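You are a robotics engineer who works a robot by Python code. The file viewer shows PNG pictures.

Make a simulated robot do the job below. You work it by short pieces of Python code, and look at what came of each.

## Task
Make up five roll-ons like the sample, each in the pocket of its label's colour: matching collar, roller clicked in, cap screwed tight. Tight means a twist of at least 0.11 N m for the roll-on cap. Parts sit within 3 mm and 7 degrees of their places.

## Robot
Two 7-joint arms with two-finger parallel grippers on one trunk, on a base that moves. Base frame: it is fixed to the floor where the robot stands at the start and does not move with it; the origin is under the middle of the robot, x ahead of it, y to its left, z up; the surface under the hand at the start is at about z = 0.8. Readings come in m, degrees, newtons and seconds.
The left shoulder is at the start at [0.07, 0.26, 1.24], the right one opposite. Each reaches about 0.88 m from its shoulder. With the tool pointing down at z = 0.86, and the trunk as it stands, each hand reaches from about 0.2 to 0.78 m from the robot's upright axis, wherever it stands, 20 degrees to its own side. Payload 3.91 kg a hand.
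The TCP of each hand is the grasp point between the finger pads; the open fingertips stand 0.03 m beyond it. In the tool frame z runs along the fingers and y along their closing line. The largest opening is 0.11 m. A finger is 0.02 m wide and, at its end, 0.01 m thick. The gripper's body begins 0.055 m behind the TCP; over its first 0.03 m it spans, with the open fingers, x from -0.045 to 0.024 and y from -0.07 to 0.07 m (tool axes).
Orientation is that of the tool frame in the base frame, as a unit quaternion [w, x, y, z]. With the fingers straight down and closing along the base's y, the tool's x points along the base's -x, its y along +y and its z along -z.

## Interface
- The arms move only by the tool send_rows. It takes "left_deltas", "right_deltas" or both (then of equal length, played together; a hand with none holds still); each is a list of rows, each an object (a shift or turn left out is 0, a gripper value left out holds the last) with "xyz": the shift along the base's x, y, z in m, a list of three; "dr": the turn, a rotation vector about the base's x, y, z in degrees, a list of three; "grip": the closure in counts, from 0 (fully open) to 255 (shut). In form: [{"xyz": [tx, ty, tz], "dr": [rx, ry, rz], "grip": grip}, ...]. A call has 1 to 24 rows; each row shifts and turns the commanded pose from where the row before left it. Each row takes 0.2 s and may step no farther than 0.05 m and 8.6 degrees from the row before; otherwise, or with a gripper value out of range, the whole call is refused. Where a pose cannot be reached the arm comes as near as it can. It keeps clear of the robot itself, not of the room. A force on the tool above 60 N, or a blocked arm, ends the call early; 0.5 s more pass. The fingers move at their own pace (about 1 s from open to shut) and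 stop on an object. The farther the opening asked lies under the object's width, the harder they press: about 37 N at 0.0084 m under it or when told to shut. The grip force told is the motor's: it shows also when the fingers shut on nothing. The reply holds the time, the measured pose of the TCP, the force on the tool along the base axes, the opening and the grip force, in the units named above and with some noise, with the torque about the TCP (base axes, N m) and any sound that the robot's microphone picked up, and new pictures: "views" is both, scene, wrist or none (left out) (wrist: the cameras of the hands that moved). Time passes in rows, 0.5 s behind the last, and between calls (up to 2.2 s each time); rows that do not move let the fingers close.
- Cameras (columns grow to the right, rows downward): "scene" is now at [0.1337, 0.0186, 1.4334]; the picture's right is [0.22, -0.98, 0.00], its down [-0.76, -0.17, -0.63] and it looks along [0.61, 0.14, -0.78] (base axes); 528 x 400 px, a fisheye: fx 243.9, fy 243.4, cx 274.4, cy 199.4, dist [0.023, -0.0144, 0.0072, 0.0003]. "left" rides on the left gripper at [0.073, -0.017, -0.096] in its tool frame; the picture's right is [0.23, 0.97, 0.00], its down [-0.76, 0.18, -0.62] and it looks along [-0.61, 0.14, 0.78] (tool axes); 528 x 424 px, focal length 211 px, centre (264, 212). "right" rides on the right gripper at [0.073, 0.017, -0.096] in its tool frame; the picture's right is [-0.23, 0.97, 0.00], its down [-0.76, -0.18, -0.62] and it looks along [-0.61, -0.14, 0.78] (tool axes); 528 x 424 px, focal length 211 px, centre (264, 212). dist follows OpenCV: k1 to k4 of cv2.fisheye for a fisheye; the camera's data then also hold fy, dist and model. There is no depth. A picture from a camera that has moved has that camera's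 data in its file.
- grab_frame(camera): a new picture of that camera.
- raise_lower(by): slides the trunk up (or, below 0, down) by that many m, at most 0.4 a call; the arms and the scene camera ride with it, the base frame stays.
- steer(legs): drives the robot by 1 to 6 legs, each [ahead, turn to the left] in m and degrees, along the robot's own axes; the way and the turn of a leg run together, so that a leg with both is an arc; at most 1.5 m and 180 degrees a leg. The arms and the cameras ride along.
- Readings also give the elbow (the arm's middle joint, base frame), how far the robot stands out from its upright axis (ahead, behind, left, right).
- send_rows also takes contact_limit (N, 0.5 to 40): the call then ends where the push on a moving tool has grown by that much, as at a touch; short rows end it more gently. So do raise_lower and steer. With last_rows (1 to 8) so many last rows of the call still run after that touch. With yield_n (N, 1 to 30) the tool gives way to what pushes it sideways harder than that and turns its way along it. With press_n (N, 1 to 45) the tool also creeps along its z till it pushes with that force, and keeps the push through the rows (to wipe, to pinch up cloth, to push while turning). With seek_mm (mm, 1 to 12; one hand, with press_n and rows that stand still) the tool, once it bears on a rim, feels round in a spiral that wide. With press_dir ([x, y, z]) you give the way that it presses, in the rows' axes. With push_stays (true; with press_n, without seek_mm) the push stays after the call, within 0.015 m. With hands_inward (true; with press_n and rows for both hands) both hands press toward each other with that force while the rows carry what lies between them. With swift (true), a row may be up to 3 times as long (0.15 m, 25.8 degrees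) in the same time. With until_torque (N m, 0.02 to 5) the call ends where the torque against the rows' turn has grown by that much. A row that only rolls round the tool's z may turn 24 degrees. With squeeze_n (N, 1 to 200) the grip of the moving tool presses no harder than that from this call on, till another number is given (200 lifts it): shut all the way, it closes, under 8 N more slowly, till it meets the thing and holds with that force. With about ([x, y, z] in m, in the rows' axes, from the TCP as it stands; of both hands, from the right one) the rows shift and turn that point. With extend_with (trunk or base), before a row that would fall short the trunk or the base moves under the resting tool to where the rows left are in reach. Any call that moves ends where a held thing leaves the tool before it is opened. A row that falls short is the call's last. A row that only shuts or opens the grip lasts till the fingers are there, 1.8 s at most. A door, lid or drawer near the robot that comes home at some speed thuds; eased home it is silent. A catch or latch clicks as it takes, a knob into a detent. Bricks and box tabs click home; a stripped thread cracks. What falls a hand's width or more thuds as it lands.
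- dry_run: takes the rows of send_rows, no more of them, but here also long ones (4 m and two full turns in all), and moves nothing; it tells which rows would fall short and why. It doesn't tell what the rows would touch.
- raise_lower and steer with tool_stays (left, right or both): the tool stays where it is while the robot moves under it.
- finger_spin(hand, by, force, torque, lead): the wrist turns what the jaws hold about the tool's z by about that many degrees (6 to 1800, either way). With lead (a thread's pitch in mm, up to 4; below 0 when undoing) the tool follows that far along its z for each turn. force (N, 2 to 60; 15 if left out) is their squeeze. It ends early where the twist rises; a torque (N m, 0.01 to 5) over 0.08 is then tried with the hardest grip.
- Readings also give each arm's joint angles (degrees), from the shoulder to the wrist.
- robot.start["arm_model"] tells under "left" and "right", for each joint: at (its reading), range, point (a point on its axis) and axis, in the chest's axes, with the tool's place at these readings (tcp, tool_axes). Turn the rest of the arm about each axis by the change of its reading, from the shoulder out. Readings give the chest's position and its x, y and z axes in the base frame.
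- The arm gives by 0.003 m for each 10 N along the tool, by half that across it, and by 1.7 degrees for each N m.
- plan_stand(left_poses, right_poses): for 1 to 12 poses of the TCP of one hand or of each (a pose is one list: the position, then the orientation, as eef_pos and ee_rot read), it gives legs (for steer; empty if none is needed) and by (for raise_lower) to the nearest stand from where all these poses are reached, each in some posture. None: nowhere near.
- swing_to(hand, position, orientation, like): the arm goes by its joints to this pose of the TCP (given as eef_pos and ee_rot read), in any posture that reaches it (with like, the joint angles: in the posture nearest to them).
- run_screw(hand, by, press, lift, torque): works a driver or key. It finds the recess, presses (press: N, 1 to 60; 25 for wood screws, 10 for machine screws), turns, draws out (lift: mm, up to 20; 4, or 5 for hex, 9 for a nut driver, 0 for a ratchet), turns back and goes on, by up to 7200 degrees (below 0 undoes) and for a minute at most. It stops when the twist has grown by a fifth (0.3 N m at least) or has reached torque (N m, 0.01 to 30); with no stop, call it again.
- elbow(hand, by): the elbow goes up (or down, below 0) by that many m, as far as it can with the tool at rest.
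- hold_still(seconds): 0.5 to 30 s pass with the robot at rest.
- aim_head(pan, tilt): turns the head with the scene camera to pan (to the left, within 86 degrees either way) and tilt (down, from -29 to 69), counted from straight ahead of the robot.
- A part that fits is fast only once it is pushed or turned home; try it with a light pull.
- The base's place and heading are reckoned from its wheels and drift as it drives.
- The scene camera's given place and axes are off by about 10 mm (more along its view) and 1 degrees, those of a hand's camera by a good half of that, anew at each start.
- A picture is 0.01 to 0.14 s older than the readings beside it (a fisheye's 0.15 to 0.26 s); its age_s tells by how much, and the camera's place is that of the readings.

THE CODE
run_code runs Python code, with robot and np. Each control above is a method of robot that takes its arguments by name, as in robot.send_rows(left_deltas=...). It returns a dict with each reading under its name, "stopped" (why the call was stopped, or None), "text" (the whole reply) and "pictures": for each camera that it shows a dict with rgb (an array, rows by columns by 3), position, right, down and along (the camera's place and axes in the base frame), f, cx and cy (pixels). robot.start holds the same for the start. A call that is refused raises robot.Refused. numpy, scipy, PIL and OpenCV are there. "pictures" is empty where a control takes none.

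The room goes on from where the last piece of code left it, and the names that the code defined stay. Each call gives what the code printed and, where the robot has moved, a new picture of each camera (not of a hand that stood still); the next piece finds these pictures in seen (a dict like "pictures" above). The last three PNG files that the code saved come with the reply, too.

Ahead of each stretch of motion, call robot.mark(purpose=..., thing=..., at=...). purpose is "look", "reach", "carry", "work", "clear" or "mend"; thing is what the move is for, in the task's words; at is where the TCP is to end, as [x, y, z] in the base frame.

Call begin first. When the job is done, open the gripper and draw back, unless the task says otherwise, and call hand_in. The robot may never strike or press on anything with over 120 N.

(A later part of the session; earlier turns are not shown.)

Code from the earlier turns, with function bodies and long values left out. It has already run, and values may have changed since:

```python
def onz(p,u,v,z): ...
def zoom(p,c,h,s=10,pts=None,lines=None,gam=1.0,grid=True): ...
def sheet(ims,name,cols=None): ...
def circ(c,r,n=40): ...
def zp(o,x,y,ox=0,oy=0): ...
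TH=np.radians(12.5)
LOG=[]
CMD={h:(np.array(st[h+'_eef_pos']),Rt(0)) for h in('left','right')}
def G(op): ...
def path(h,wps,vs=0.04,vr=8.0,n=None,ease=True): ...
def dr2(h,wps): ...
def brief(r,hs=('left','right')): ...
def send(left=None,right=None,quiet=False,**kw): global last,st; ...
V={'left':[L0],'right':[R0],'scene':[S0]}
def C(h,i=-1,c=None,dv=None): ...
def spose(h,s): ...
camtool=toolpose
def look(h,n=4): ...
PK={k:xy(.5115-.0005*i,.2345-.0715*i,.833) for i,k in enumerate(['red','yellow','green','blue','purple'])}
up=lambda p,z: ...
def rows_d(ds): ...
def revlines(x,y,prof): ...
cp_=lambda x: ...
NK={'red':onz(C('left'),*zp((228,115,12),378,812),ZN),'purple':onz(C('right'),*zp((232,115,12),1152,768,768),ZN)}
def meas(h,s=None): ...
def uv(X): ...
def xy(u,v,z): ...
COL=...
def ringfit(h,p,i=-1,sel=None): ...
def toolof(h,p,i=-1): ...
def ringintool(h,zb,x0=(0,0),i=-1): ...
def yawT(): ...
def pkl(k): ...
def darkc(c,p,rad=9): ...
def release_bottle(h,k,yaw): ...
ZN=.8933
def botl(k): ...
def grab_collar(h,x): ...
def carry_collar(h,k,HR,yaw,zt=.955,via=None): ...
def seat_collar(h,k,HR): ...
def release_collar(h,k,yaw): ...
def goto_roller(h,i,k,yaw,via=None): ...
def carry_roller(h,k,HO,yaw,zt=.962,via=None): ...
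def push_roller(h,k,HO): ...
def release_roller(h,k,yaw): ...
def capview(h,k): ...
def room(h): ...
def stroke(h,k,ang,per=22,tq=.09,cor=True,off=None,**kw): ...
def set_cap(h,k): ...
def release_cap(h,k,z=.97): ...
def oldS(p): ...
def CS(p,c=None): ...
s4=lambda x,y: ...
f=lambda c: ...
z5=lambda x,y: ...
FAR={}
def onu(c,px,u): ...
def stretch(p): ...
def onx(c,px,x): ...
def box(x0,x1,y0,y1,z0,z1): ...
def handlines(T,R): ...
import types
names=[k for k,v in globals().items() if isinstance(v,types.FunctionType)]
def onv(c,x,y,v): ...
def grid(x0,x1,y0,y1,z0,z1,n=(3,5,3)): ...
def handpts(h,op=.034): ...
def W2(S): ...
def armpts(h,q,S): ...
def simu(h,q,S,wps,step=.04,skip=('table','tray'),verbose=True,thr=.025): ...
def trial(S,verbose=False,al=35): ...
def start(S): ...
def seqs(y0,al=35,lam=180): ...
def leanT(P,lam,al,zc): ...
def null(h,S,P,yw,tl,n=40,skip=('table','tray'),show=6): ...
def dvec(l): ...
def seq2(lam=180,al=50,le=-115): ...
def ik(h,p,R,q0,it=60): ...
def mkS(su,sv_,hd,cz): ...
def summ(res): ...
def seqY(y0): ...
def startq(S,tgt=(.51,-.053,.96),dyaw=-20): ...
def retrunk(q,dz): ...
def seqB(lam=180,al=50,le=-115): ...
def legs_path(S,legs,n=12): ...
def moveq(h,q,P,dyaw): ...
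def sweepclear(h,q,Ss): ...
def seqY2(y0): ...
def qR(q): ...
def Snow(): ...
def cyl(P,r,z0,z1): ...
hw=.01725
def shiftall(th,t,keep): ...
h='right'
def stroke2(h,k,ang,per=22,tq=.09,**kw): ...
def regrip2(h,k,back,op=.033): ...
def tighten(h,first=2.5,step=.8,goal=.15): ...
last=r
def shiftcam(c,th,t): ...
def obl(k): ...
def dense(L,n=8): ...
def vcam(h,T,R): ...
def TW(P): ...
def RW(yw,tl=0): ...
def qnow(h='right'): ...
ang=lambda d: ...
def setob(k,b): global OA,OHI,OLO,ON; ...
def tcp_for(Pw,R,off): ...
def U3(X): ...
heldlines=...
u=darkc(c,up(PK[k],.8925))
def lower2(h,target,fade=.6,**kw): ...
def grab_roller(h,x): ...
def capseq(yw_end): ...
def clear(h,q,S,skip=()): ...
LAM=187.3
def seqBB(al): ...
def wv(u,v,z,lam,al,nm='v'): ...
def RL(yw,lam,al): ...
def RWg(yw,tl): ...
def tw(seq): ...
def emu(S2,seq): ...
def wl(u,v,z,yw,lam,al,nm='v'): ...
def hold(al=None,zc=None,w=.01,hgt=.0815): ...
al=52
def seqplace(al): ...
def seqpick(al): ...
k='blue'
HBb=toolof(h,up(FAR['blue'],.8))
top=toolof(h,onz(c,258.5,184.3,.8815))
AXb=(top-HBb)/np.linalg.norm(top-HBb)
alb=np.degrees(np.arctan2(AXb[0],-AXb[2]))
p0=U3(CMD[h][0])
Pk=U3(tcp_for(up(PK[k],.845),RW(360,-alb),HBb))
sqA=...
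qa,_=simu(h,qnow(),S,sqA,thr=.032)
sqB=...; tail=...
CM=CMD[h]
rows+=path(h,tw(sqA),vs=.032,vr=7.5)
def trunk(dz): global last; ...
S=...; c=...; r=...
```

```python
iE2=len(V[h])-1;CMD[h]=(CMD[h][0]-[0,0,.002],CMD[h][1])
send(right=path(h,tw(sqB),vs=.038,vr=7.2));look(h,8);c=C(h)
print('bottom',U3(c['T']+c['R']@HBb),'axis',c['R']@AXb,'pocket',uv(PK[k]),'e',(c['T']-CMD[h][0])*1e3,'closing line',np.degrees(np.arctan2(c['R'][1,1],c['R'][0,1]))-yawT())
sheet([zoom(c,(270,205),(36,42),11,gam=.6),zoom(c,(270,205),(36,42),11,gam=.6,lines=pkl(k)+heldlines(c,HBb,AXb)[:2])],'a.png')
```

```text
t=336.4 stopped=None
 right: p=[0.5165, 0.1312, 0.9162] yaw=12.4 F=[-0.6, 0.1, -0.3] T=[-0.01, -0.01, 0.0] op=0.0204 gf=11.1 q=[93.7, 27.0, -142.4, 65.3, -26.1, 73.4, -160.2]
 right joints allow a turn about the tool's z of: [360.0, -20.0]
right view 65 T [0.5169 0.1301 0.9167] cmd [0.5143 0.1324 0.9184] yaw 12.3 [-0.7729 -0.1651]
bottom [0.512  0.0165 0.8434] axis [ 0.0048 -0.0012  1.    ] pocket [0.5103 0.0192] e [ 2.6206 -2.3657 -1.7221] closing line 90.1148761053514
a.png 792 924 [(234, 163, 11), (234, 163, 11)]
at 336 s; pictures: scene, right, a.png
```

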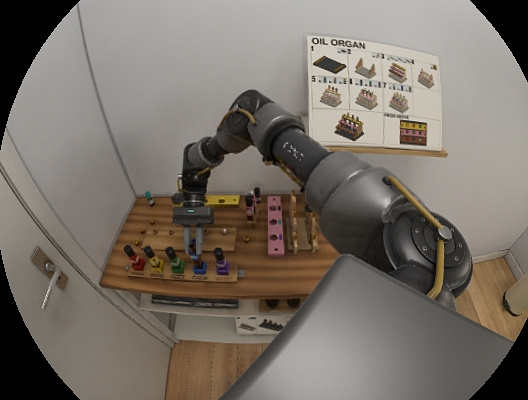

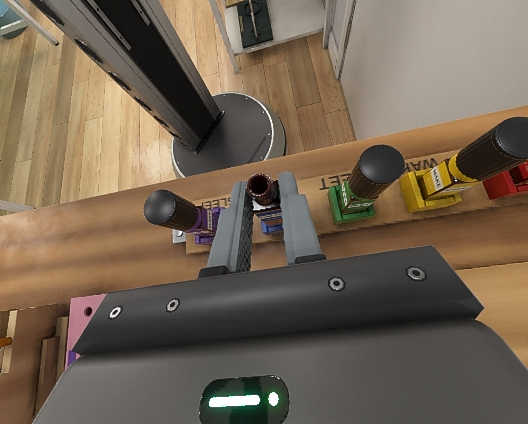

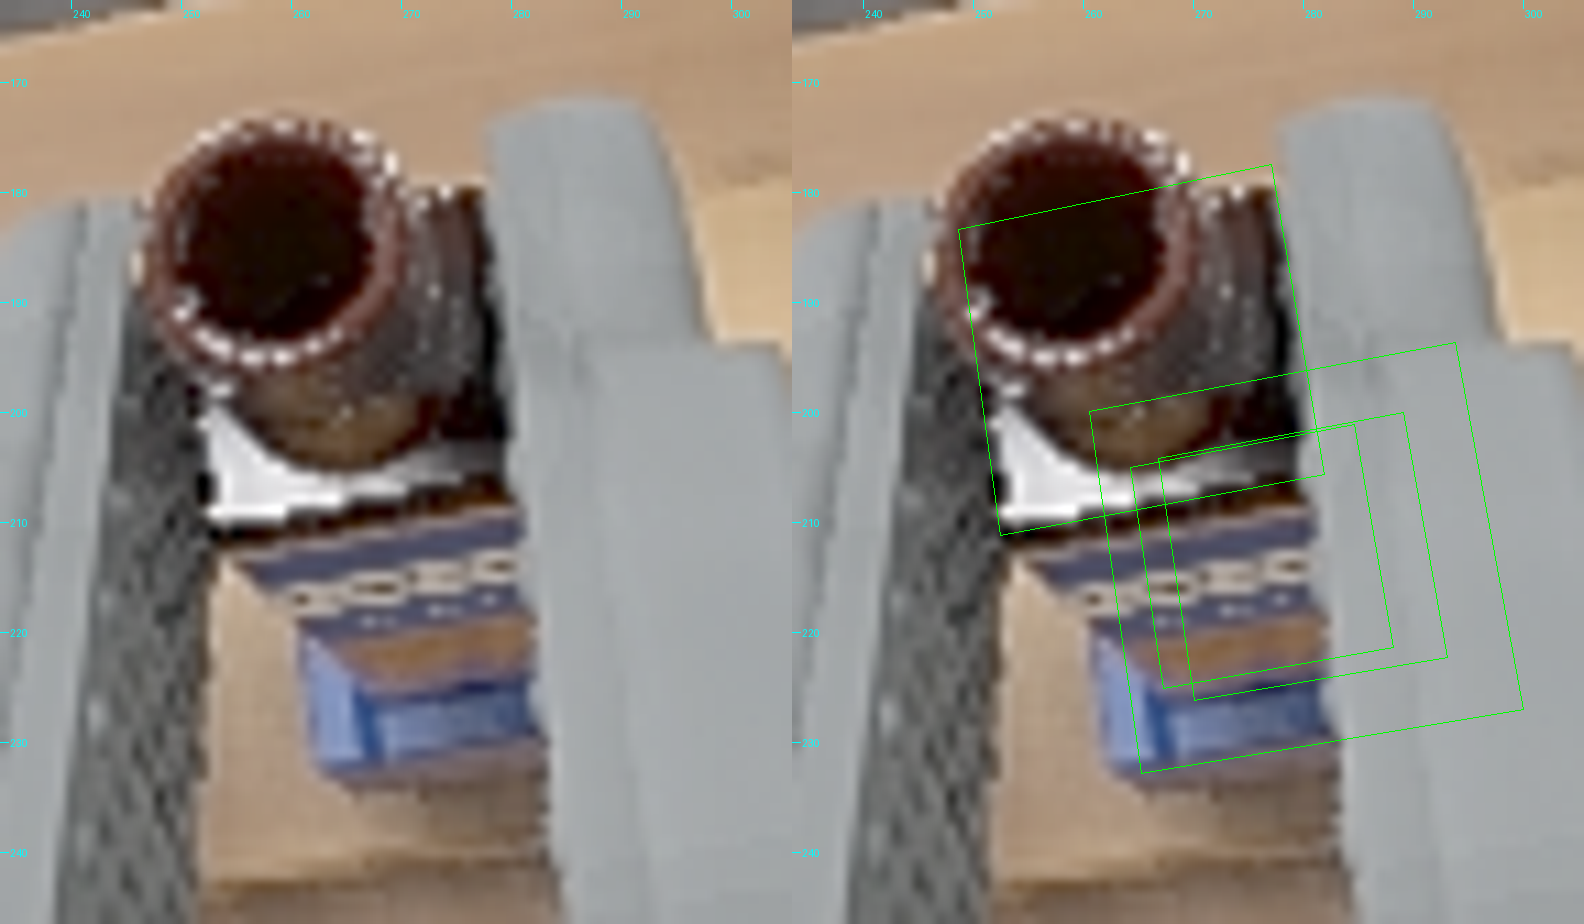

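```python
p=V[h][-1];print('cam',camtool(h,p)[0],'spose',spose(h,last)[0],'eef',last['right_eef_pos'])
Ls=sum([pkl(k_)[:1] for k_ in PK],[])+[circ(up(NK[k_],.912),.0124) for k_ in('purple','green','yellow')]
zoom(c,(310,200),(170,58),5,gam=.7,lines=Ls).save('a.png')
sheet([zoom(c,(272,228),(16,14),24,gam=.7),zoom(c,(352,208),(32,28),12,gam=.7)],'b.png')
```

```text
cam [0.5154 0.1306 0.917 ] spose [0.5175 0.1295 0.9167] eef [0.5165, 0.1312, 0.9162]
b.png 768 672 [(256, 214, 24), (320, 180, 12)]
at 336 s; pictures: a.png, b.png
```

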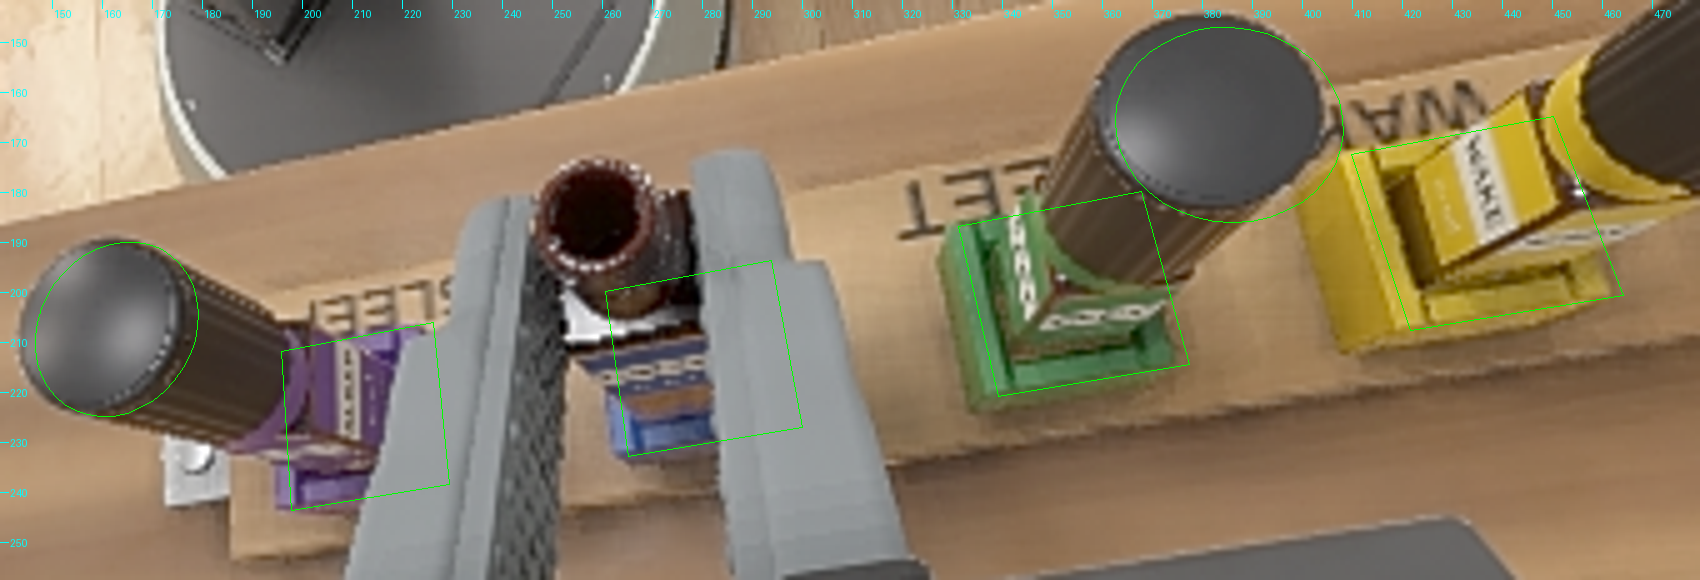

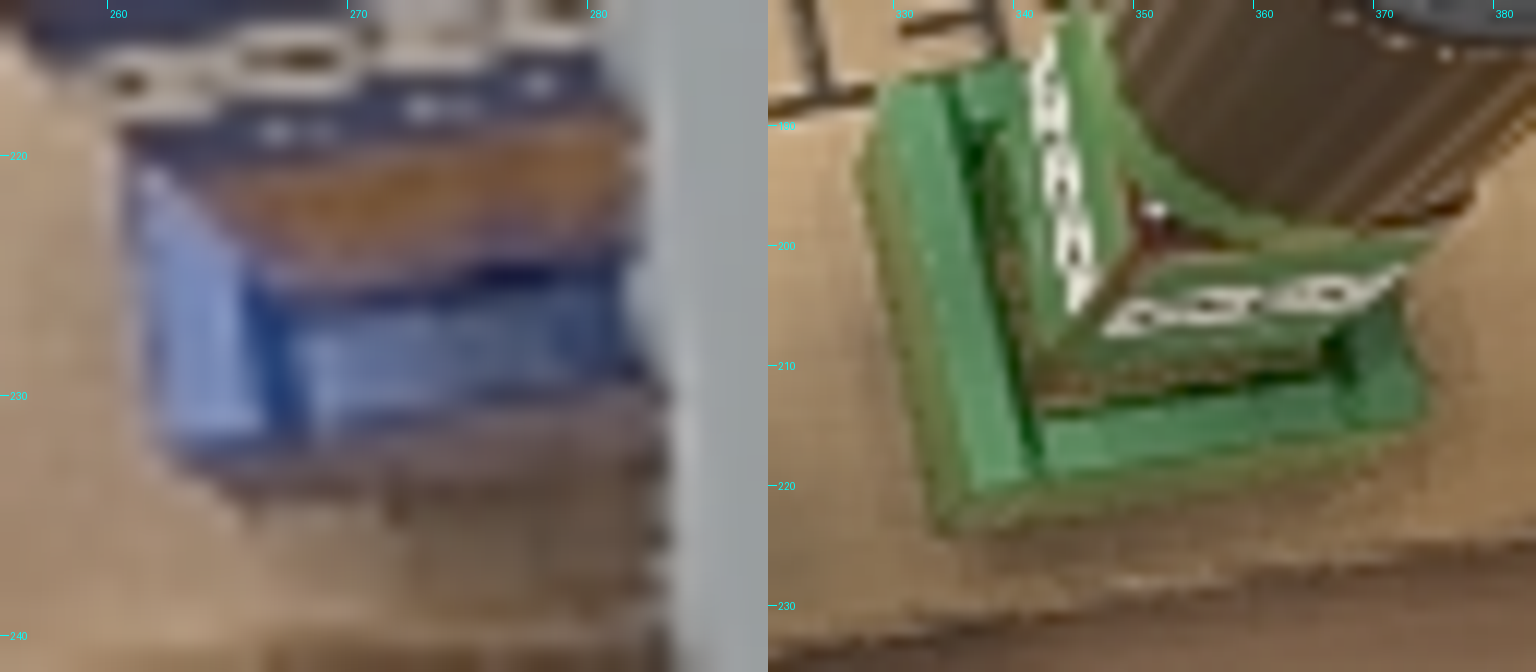

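```python
def dW(du,dv,dz): return np.array([du*np.cos(TH)-dv*np.sin(TH),du*np.sin(TH)+dv*np.cos(TH),dz])
send(right=rows_d([dW(-.0014,0,-.004),dW(0,0,-.003)]));look(h,8);c=C(h)
print('bottom',U3(c['T']+c['R']@HBb),'axis',c['R']@AXb,'e',(c['T']-CMD[h][0])*1e3)
sheet([zoom(c,(272,226),(18,14),22,gam=.7,lines=pkl(k)+heldlines(c,HBb,AXb)[:1]),zoom(c,(352,206),(33,26),12,gam=.7,lines=pkl('green')[:1])],'a.png')
```

```text
t=337.2 stopped=None
 right: p=[0.5138, 0.1325, 0.9103] yaw=12.2 F=[0.3, 0.5, -1.0] T=[0.02, -0.03, 0.0] op=0.0204 gf=11.4 q=[93.0, 26.7, -142.3, 65.0, -25.8, 73.0, -160.1]
 right joints allow a turn about the tool's z of: [360.0, -20.0]
right view 66 T [0.5144 0.1304 0.9104] cmd [0.5129 0.1321 0.9114] yaw 12.2 [-0.7718 -0.1661]
bottom [0.5098 0.0172 0.8371] axis [ 0.0031 -0.      1.    ] e [ 1.5156 -1.76   -0.9615]
a.png 792 624 [(254, 212, 22), (319, 180, 12)]
at 337 s; pictures: scene, right, a.png
```

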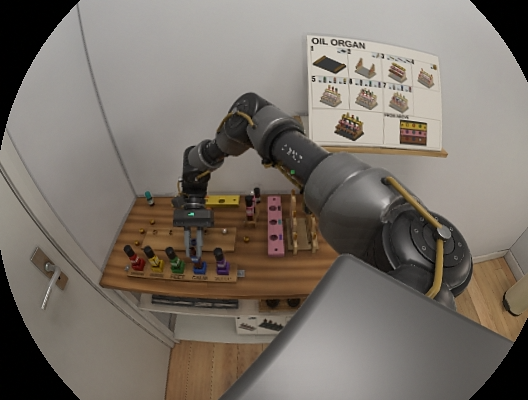

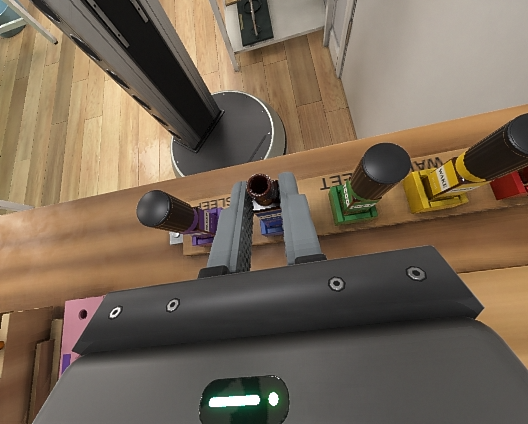

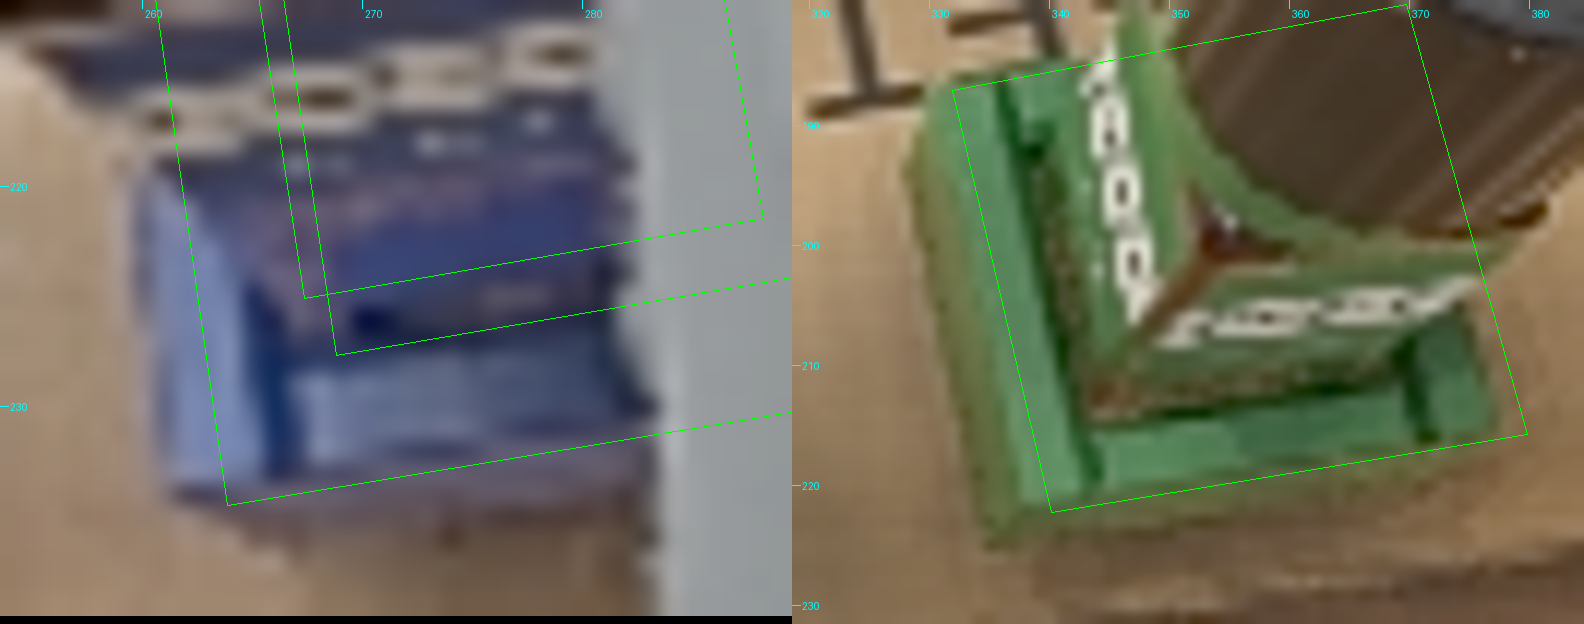

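```python
r=send(right=rows_d([dW(0,-.0003,-.003)]+[[0,0,-.0042]]*6),contact_limit=4);look(h,6);c=C(h)
print('bottom',U3(c['T']+c['R']@HBb),'axis',c['R']@AXb)
sheet([zoom(c,(270,205),(36,42),11,gam=.6,lines=heldlines(c,HBb,AXb)[1:3])],'a.png')
```

```text
t=339.3 stopped=stopped in row 7 (right hand): the force on the tool changed by as much as was asked; the commanded pose now lies on the row's line, as far along as the tool got
 right: p=[0.5125, 0.1306, 0.8836] yaw=12.4 F=[-0.1, 0.0, 1.1] T=[-0.05, 0.02, 0.02] op=0.0204 gf=11.2 q=[89.5, 25.6, -142.5, 61.8, -23.9, 73.1, -160.4]
 right joints allow a turn about the tool's z of: [360.0, -20.0]
 stopped in row 7 (right hand): the force on the tool changed by as much as was asked; the commanded pose now lies on the row's line, as far along as the tool got
right view 67 T [0.5132 0.1297 0.8847] cmd [0.5125 0.1306 0.8836] yaw 12.4 [-0.7736 -0.1662]
bottom [0.5082 0.0169 0.8114] axis [ 0.0063 -0.0014  1.    ]
a.png 792 924 [(234, 163, 11)]
at 339 s; pictures: scene, right, a.png
```

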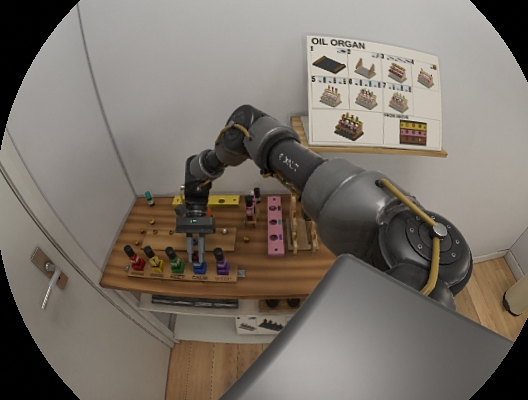

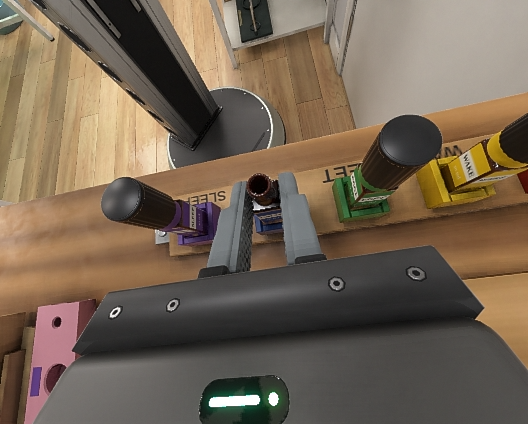

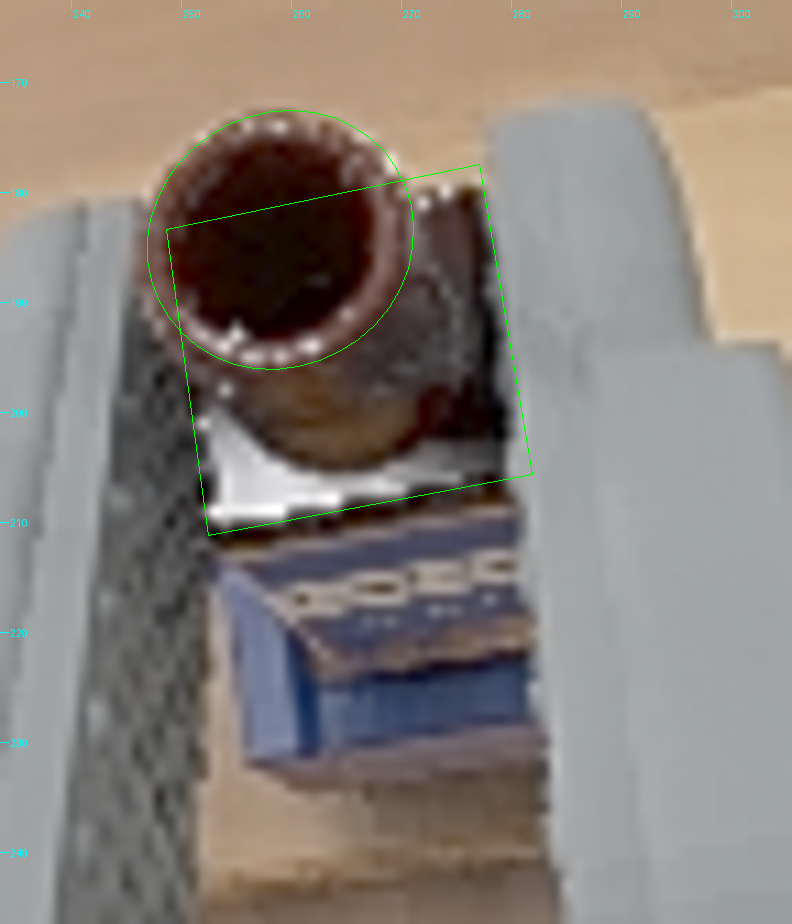

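```python
hold();setob('ro blue',(.499,.521,.008,.03,.8,.895))
p0=U3(CMD[h][0]);CB=uv(COL['blue']);YW=270+yawT()
sq=[('out',p0+[.02,0,.026],360,-alb+2),('v',(.575,.033,.932),325,-26),('v',(.61,.056,.905),282,-5),('v',(*CB,.883),270,0),('h',(*CB,.863),270,0)]
q_,res=simu(h,qnow(),Snow(),sq+[('g',(*CB,.84),270,0)],thr=.03);t_=dr2(h,tw(sq));print(t_)
if q_ is not None and 'every row' in t_:
    robot.mark(purpose='clear',thing='blue bottle',at=list(TW(sq[0][1])))
    send(right=[{'grip':G(.034)}]+path(h,tw(sq[:1]),vs=.02));look(h,6);c=C(h)
    u=darkc(c,up(PK[k],.8925),rad=11);print('neck',uv(onz(c,*u,.8925)));z1=zoom(c,(266,190),(36,44),9,gam=.6,pts=[u],lines=pkl(k)[:1])
    robot.mark(purpose='reach',thing='blue collar',at=[*COL[k][:2],.839])
    send(right=path(h,tw(sq[1:]),vs=.035,vr=7.8));look(h,6);c=C(h)
    x,e=ringfit(h,COL[k]);print('collar',uv(x),e,toolof(h,up(x,.807)),'e',(c['T']-CMD[h][0])*1e3)
    sheet([z1,zoom(c,(262,170),(36,44),9,gam=.8,lines=revlines(*x[:2],cp_(x)))],'a.png')
```

```text
out       [  93   26 -145   62  -25   74 -161] elb [ 0.58 -0.17  1.24] ro blue:4(hand) ro purple:22(hand) ro green:25(hand)
v         [ 102   38 -131   86  -37   30 -130] elb [ 0.6  -0.24  1.29] ro blue:6(hand) ro green:26(hand)
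v         [  99   27 -129   78  -52   14  -89] elb [ 0.58 -0.17  1.28] ro blue:29(hand)
v         [  95   22 -129   69  -56   17  -80] elb [ 0.56 -0.15  1.26] 
h         [  93   22 -129   67  -55   16  -81] elb [ 0.56 -0.14  1.25] 
g         [  90   21 -130   64  -53   16  -81] elb [ 0.56 -0.14  1.23] 
every row is in reach
t=341.8 stopped=None
 right: p=[0.531, 0.1343, 0.9102] yaw=12.2 F=[0.3, -0.4, 0.2] T=[-0.01, 0.03, 0.01] op=0.0344 gf=0.1 q=[93.4, 25.7, -144.9, 61.9, -24.6, 74.5, -160.4]
 right joints allow a turn about the tool's z of: [360.0, -10.0]
right view 68 T [0.5319 0.1342 0.9111] cmd [0.5321 0.1348 0.9096] yaw 12.2 [-0.75   -0.1625]
neck [0.5077 0.0162]
Traceback (most recent call last):
  File "code172", line 8, in <module>
    u=darkc(c,up(PK[k],.8925),rad=11);print('neck',uv(onz(c,*u,.8925)));z1=zoom(c,(266,190),(36,44),9,gam=.6,pts=[u],lines=pkl(k)[:1])
                                                                                                                           ~~~^^^
  File "code67", line 5, in pkl
    def pkl(k): return [sq(PK[k],.0345,yawT()-.1),sq(PK[k],.023,yawT()-.1)]
                        ~~^^^^^^^^^^^^^^^^^^^^^^^
TypeError: 'list' object is not callable
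at 342 s; pictures: scene, right
```

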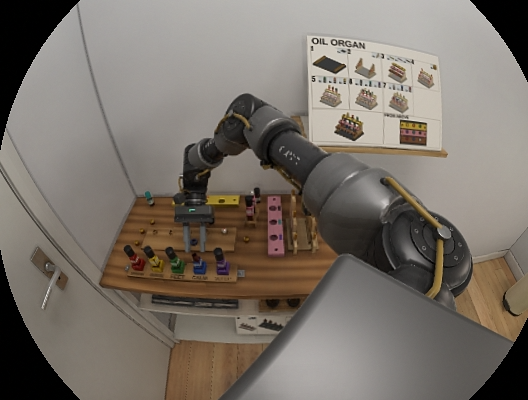

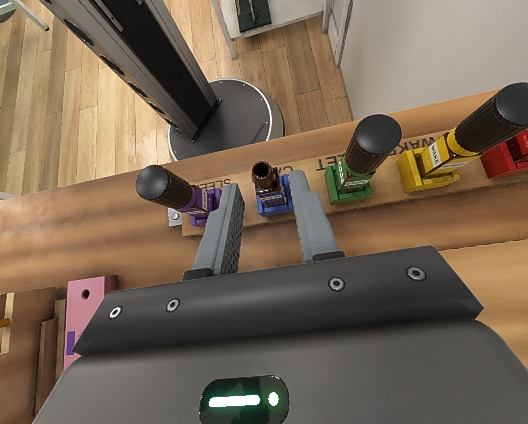

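```python
sqC=sq
def sq(c,w,yaw):
    a=np.radians(yaw+45+90*np.arange(5));return np.array(c)+np.c_[np.cos(a),np.sin(a),0*a]*w/np.sqrt(2)
print([n for n in names if not isinstance(globals()[n],types.FunctionType)])
z1=zoom(c,(270,190),(30,36),12,gam=.6,pts=[u],lines=pkl(k)[:1]);cBn=c;uBn=u
robot.mark(purpose='reach',thing='blue collar',at=[*COL[k][:2],.839])
send(right=path(h,tw(sqC[1:]),vs=.035,vr=7.8));look(h,6);c=C(h)
x,e=ringfit(h,COL[k]);print('collar',uv(x),e,toolof(h,up(x,.807)),'e',(c['T']-CMD[h][0])*1e3)
sheet([z1,zoom(c,(262,170),(30,36),12,gam=.8,lines=revlines(*x[:2],cp_(x)))],'a.png')
```

```text
[]
t=345.3 stopped=None
 right: p=[0.5923, 0.191, 0.8642] yaw=-77.7 F=[-0.8, -0.2, -0.4] T=[-0.01, -0.02, 0.05] op=0.0344 gf=0.1 q=[90.9, 22.9, -123.3, 66.0, -59.8, 13.8, -84.1]
 right joints allow a turn about the tool's z of: [270.0, -100.0]
right view 69 T [0.5919 0.1912 0.8649] cmd [0.594  0.1914 0.863 ] yaw -77.7 [-0.0033 -0.0041]
collar [0.619  0.0611] 0.5231477044586864 [0.0008 0.0033 0.0579] e [-2.0993 -0.2276  1.9198]
a.png 720 864 [(240, 154, 12), (232, 134, 12)]
at 345 s; pictures: scene, right, a.png
```

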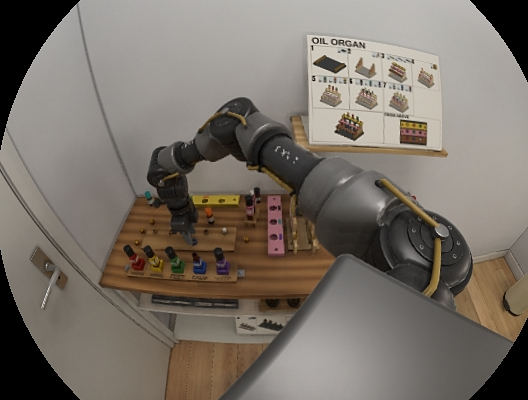

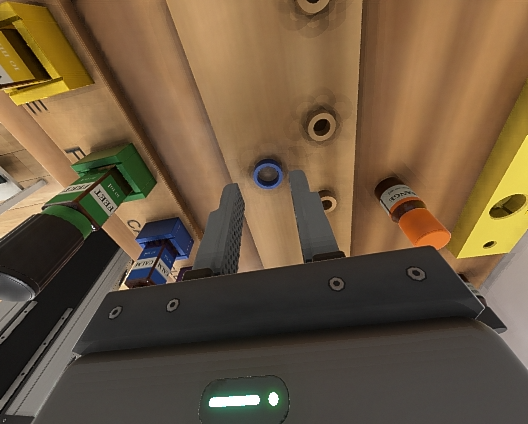

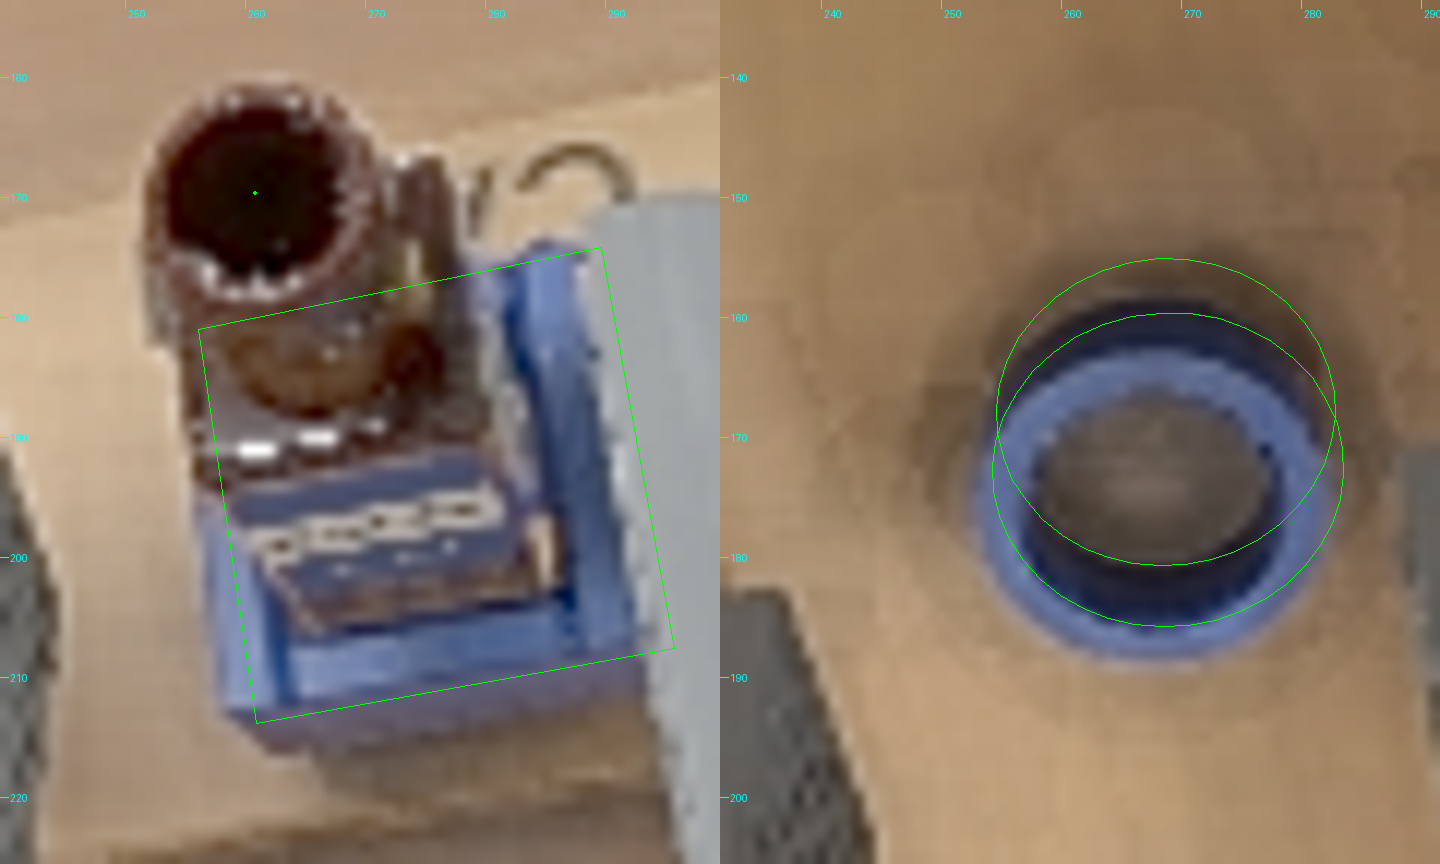

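```python
x0=onz(c,267.3,175.6,.815);x,e=ringfit(h,x0);print('collar',uv(x),e,'was',uv(COL[k]),toolof(h,up(x,.807)))
Ls=sum([pkl(k_)[:1] for k_ in('blue','green','yellow')],[])+revlines(*x[:2],cp_(x))
zoom(c,(150,150),(150,130),5,gam=.7,lines=Ls).save('a.png')
o=(240,154,12);A_=[xy(*(uv(PK[k])+[hw,-hw]),.833),xy(*(uv(PK[k])+[-hw,hw]),.833)];B_=[onz(cBn,*zp(o,225,712),.833),onz(cBn,*zp(o,585,235),.833)]
print('pocket corners off',[(uv(b_)-uv(a_))*1e3 for a_,b_ in zip(A_,B_)],'neck',uv(onz(cBn,*uBn,.8925)))
```

```text
collar [0.6174 0.0586] 0.14411066990069388 was [0.618  0.0603] [-0.0017  0.0017  0.0579]
pocket corners off [array([-1.4719, -2.4786]), array([-1.3792, -1.1156])] neck [0.5077 0.0162]
at 345 s; pictures: a.png
```

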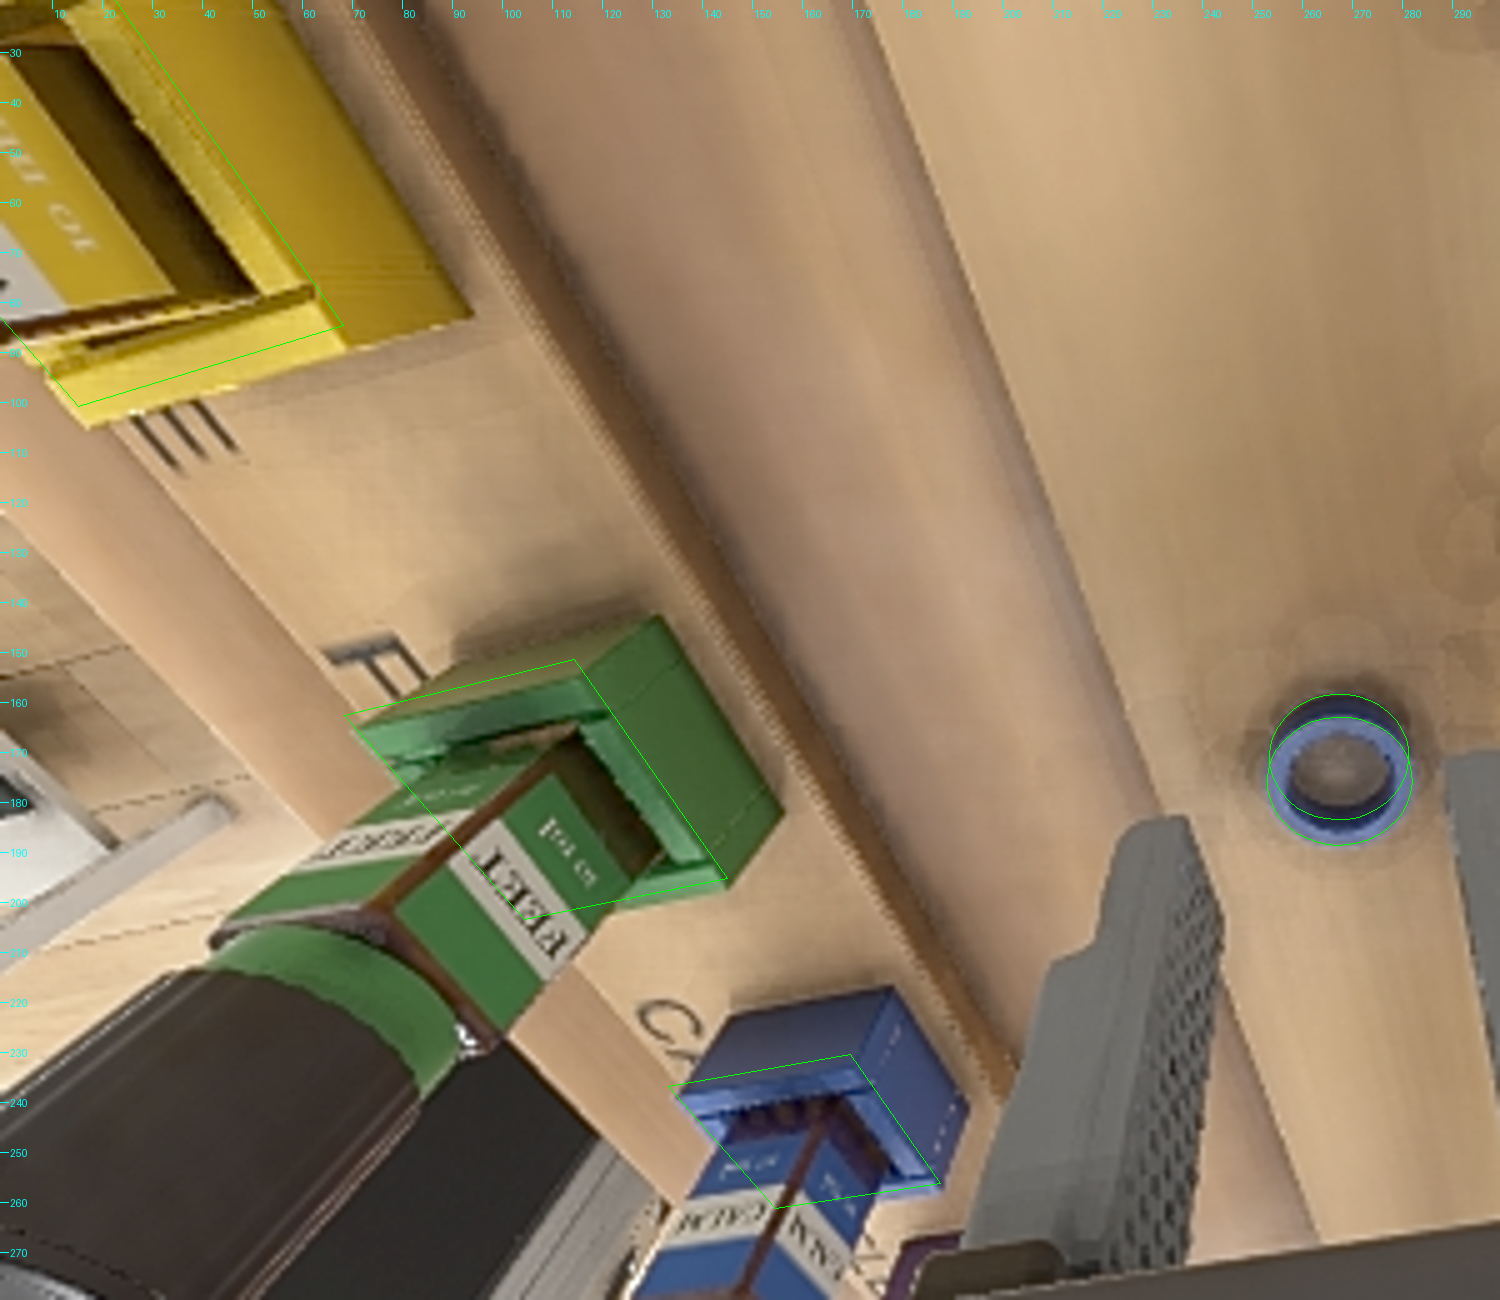

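```python
shiftall(0.,dW(-.0005,-.002,0)[:2],{'left':len(V['left']),'right':iE2+1})
NK[k]=xy(*(uv(PK[k])+[-.0008,-.0006]),ZN)
def grab_collar(h,x):
    r=lower2(h,up(x,.8395));pre=[]
    if r['stopped']:
        if meas(h)[0][2]>.841: print('EARLY STOP');return None
        pre=[{'xyz':[0,0,.001]}]
    send(**{h:pre+[{'grip':255}]},squeeze_n=8);look(h)
    off=toolof(h,up(x,.807));a,e,z=ringintool(h,C(h)['T'][2]-.807,(off[0],0));print('held',a,e,'expected',off);z.save('b.png')
    return a if .021<last[h+'_opening']<.024 else None
HR=grab_collar(h,x)
if HR is not None:
    p0=CMD[h][0];p=up(NK[k],.93)
    carry_collar(h,k,HR,YW,via=[(up(p0,.885),YW),(up(p0+(p-p0)*.35,.94),YW),(up(p0+(p-p0)*.85,.955),YW)]);print('e',(C(h)['T']-CMD[h][0])*1e3)
```

```text
t=347.1 stopped=None
 right: p=[0.5948, 0.1905, 0.8398] yaw=-78.2 F=[0.6, -0.5, -0.4] T=[-0.02, 0.05, -0.01] op=0.0344 gf=0.1 q=[88.0, 22.2, -123.8, 63.1, -57.9, 13.4, -84.9]
 right joints allow a turn about the tool's z of: [280.0, -100.0]
t=348.7 stopped=None
 right: p=[0.5946, 0.19, 0.8395] yaw=-78.2 F=[-0.1, 0.8, 0.3] T=[0.01, 0.01, -0.01] op=0.0223 gf=10.0 q=[88.0, 22.2, -123.8, 63.2, -57.9, 13.4, -84.9]
 left_mean force: [-0.08, -0.06, -0.12]
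 right_mean force: [0.0, 0.03, 0.28]
 right joints allow a turn about the tool's z of: [280.0, -100.0]
right view 70 T [0.594  0.1894 0.8394] cmd [0.5946 0.1898 0.8376] yaw -78.1 [-0.0037 -0.0047]
held [-0.0002 -0.0002  0.0324] 0.1998286493468487 expected [0.0004 0.     0.0324]
t=350.6 stopped=None
 right: p=[0.4976, 0.1265, 0.9348] yaw=-78.2 F=[0.2, 0.6, -1.0] T=[0.01, -0.02, 0.0] op=0.0223 gf=10.2 q=[99.1, 30.1, -116.3, 101.9, -67.3, 3.6, -59.5]
 right joints allow a turn about the tool's z of: [230.0, -120.0]
right view 71 T [0.4971 0.1255 0.9356] cmd [0.4967 0.1262 0.9347] yaw -78.2 [-0.0031 -0.0048]
held [-0.0002 -0.0003  0.0324] 0.18321551386069448 neck [ 0.0008 -0.0003  0.0423]
a.png 864 1104 [(226, 126, 12), (226, 126, 12)]
e [ 0.4391 -0.7753  0.9522]
at 351 s; pictures: scene, right, b.png, a.png
```

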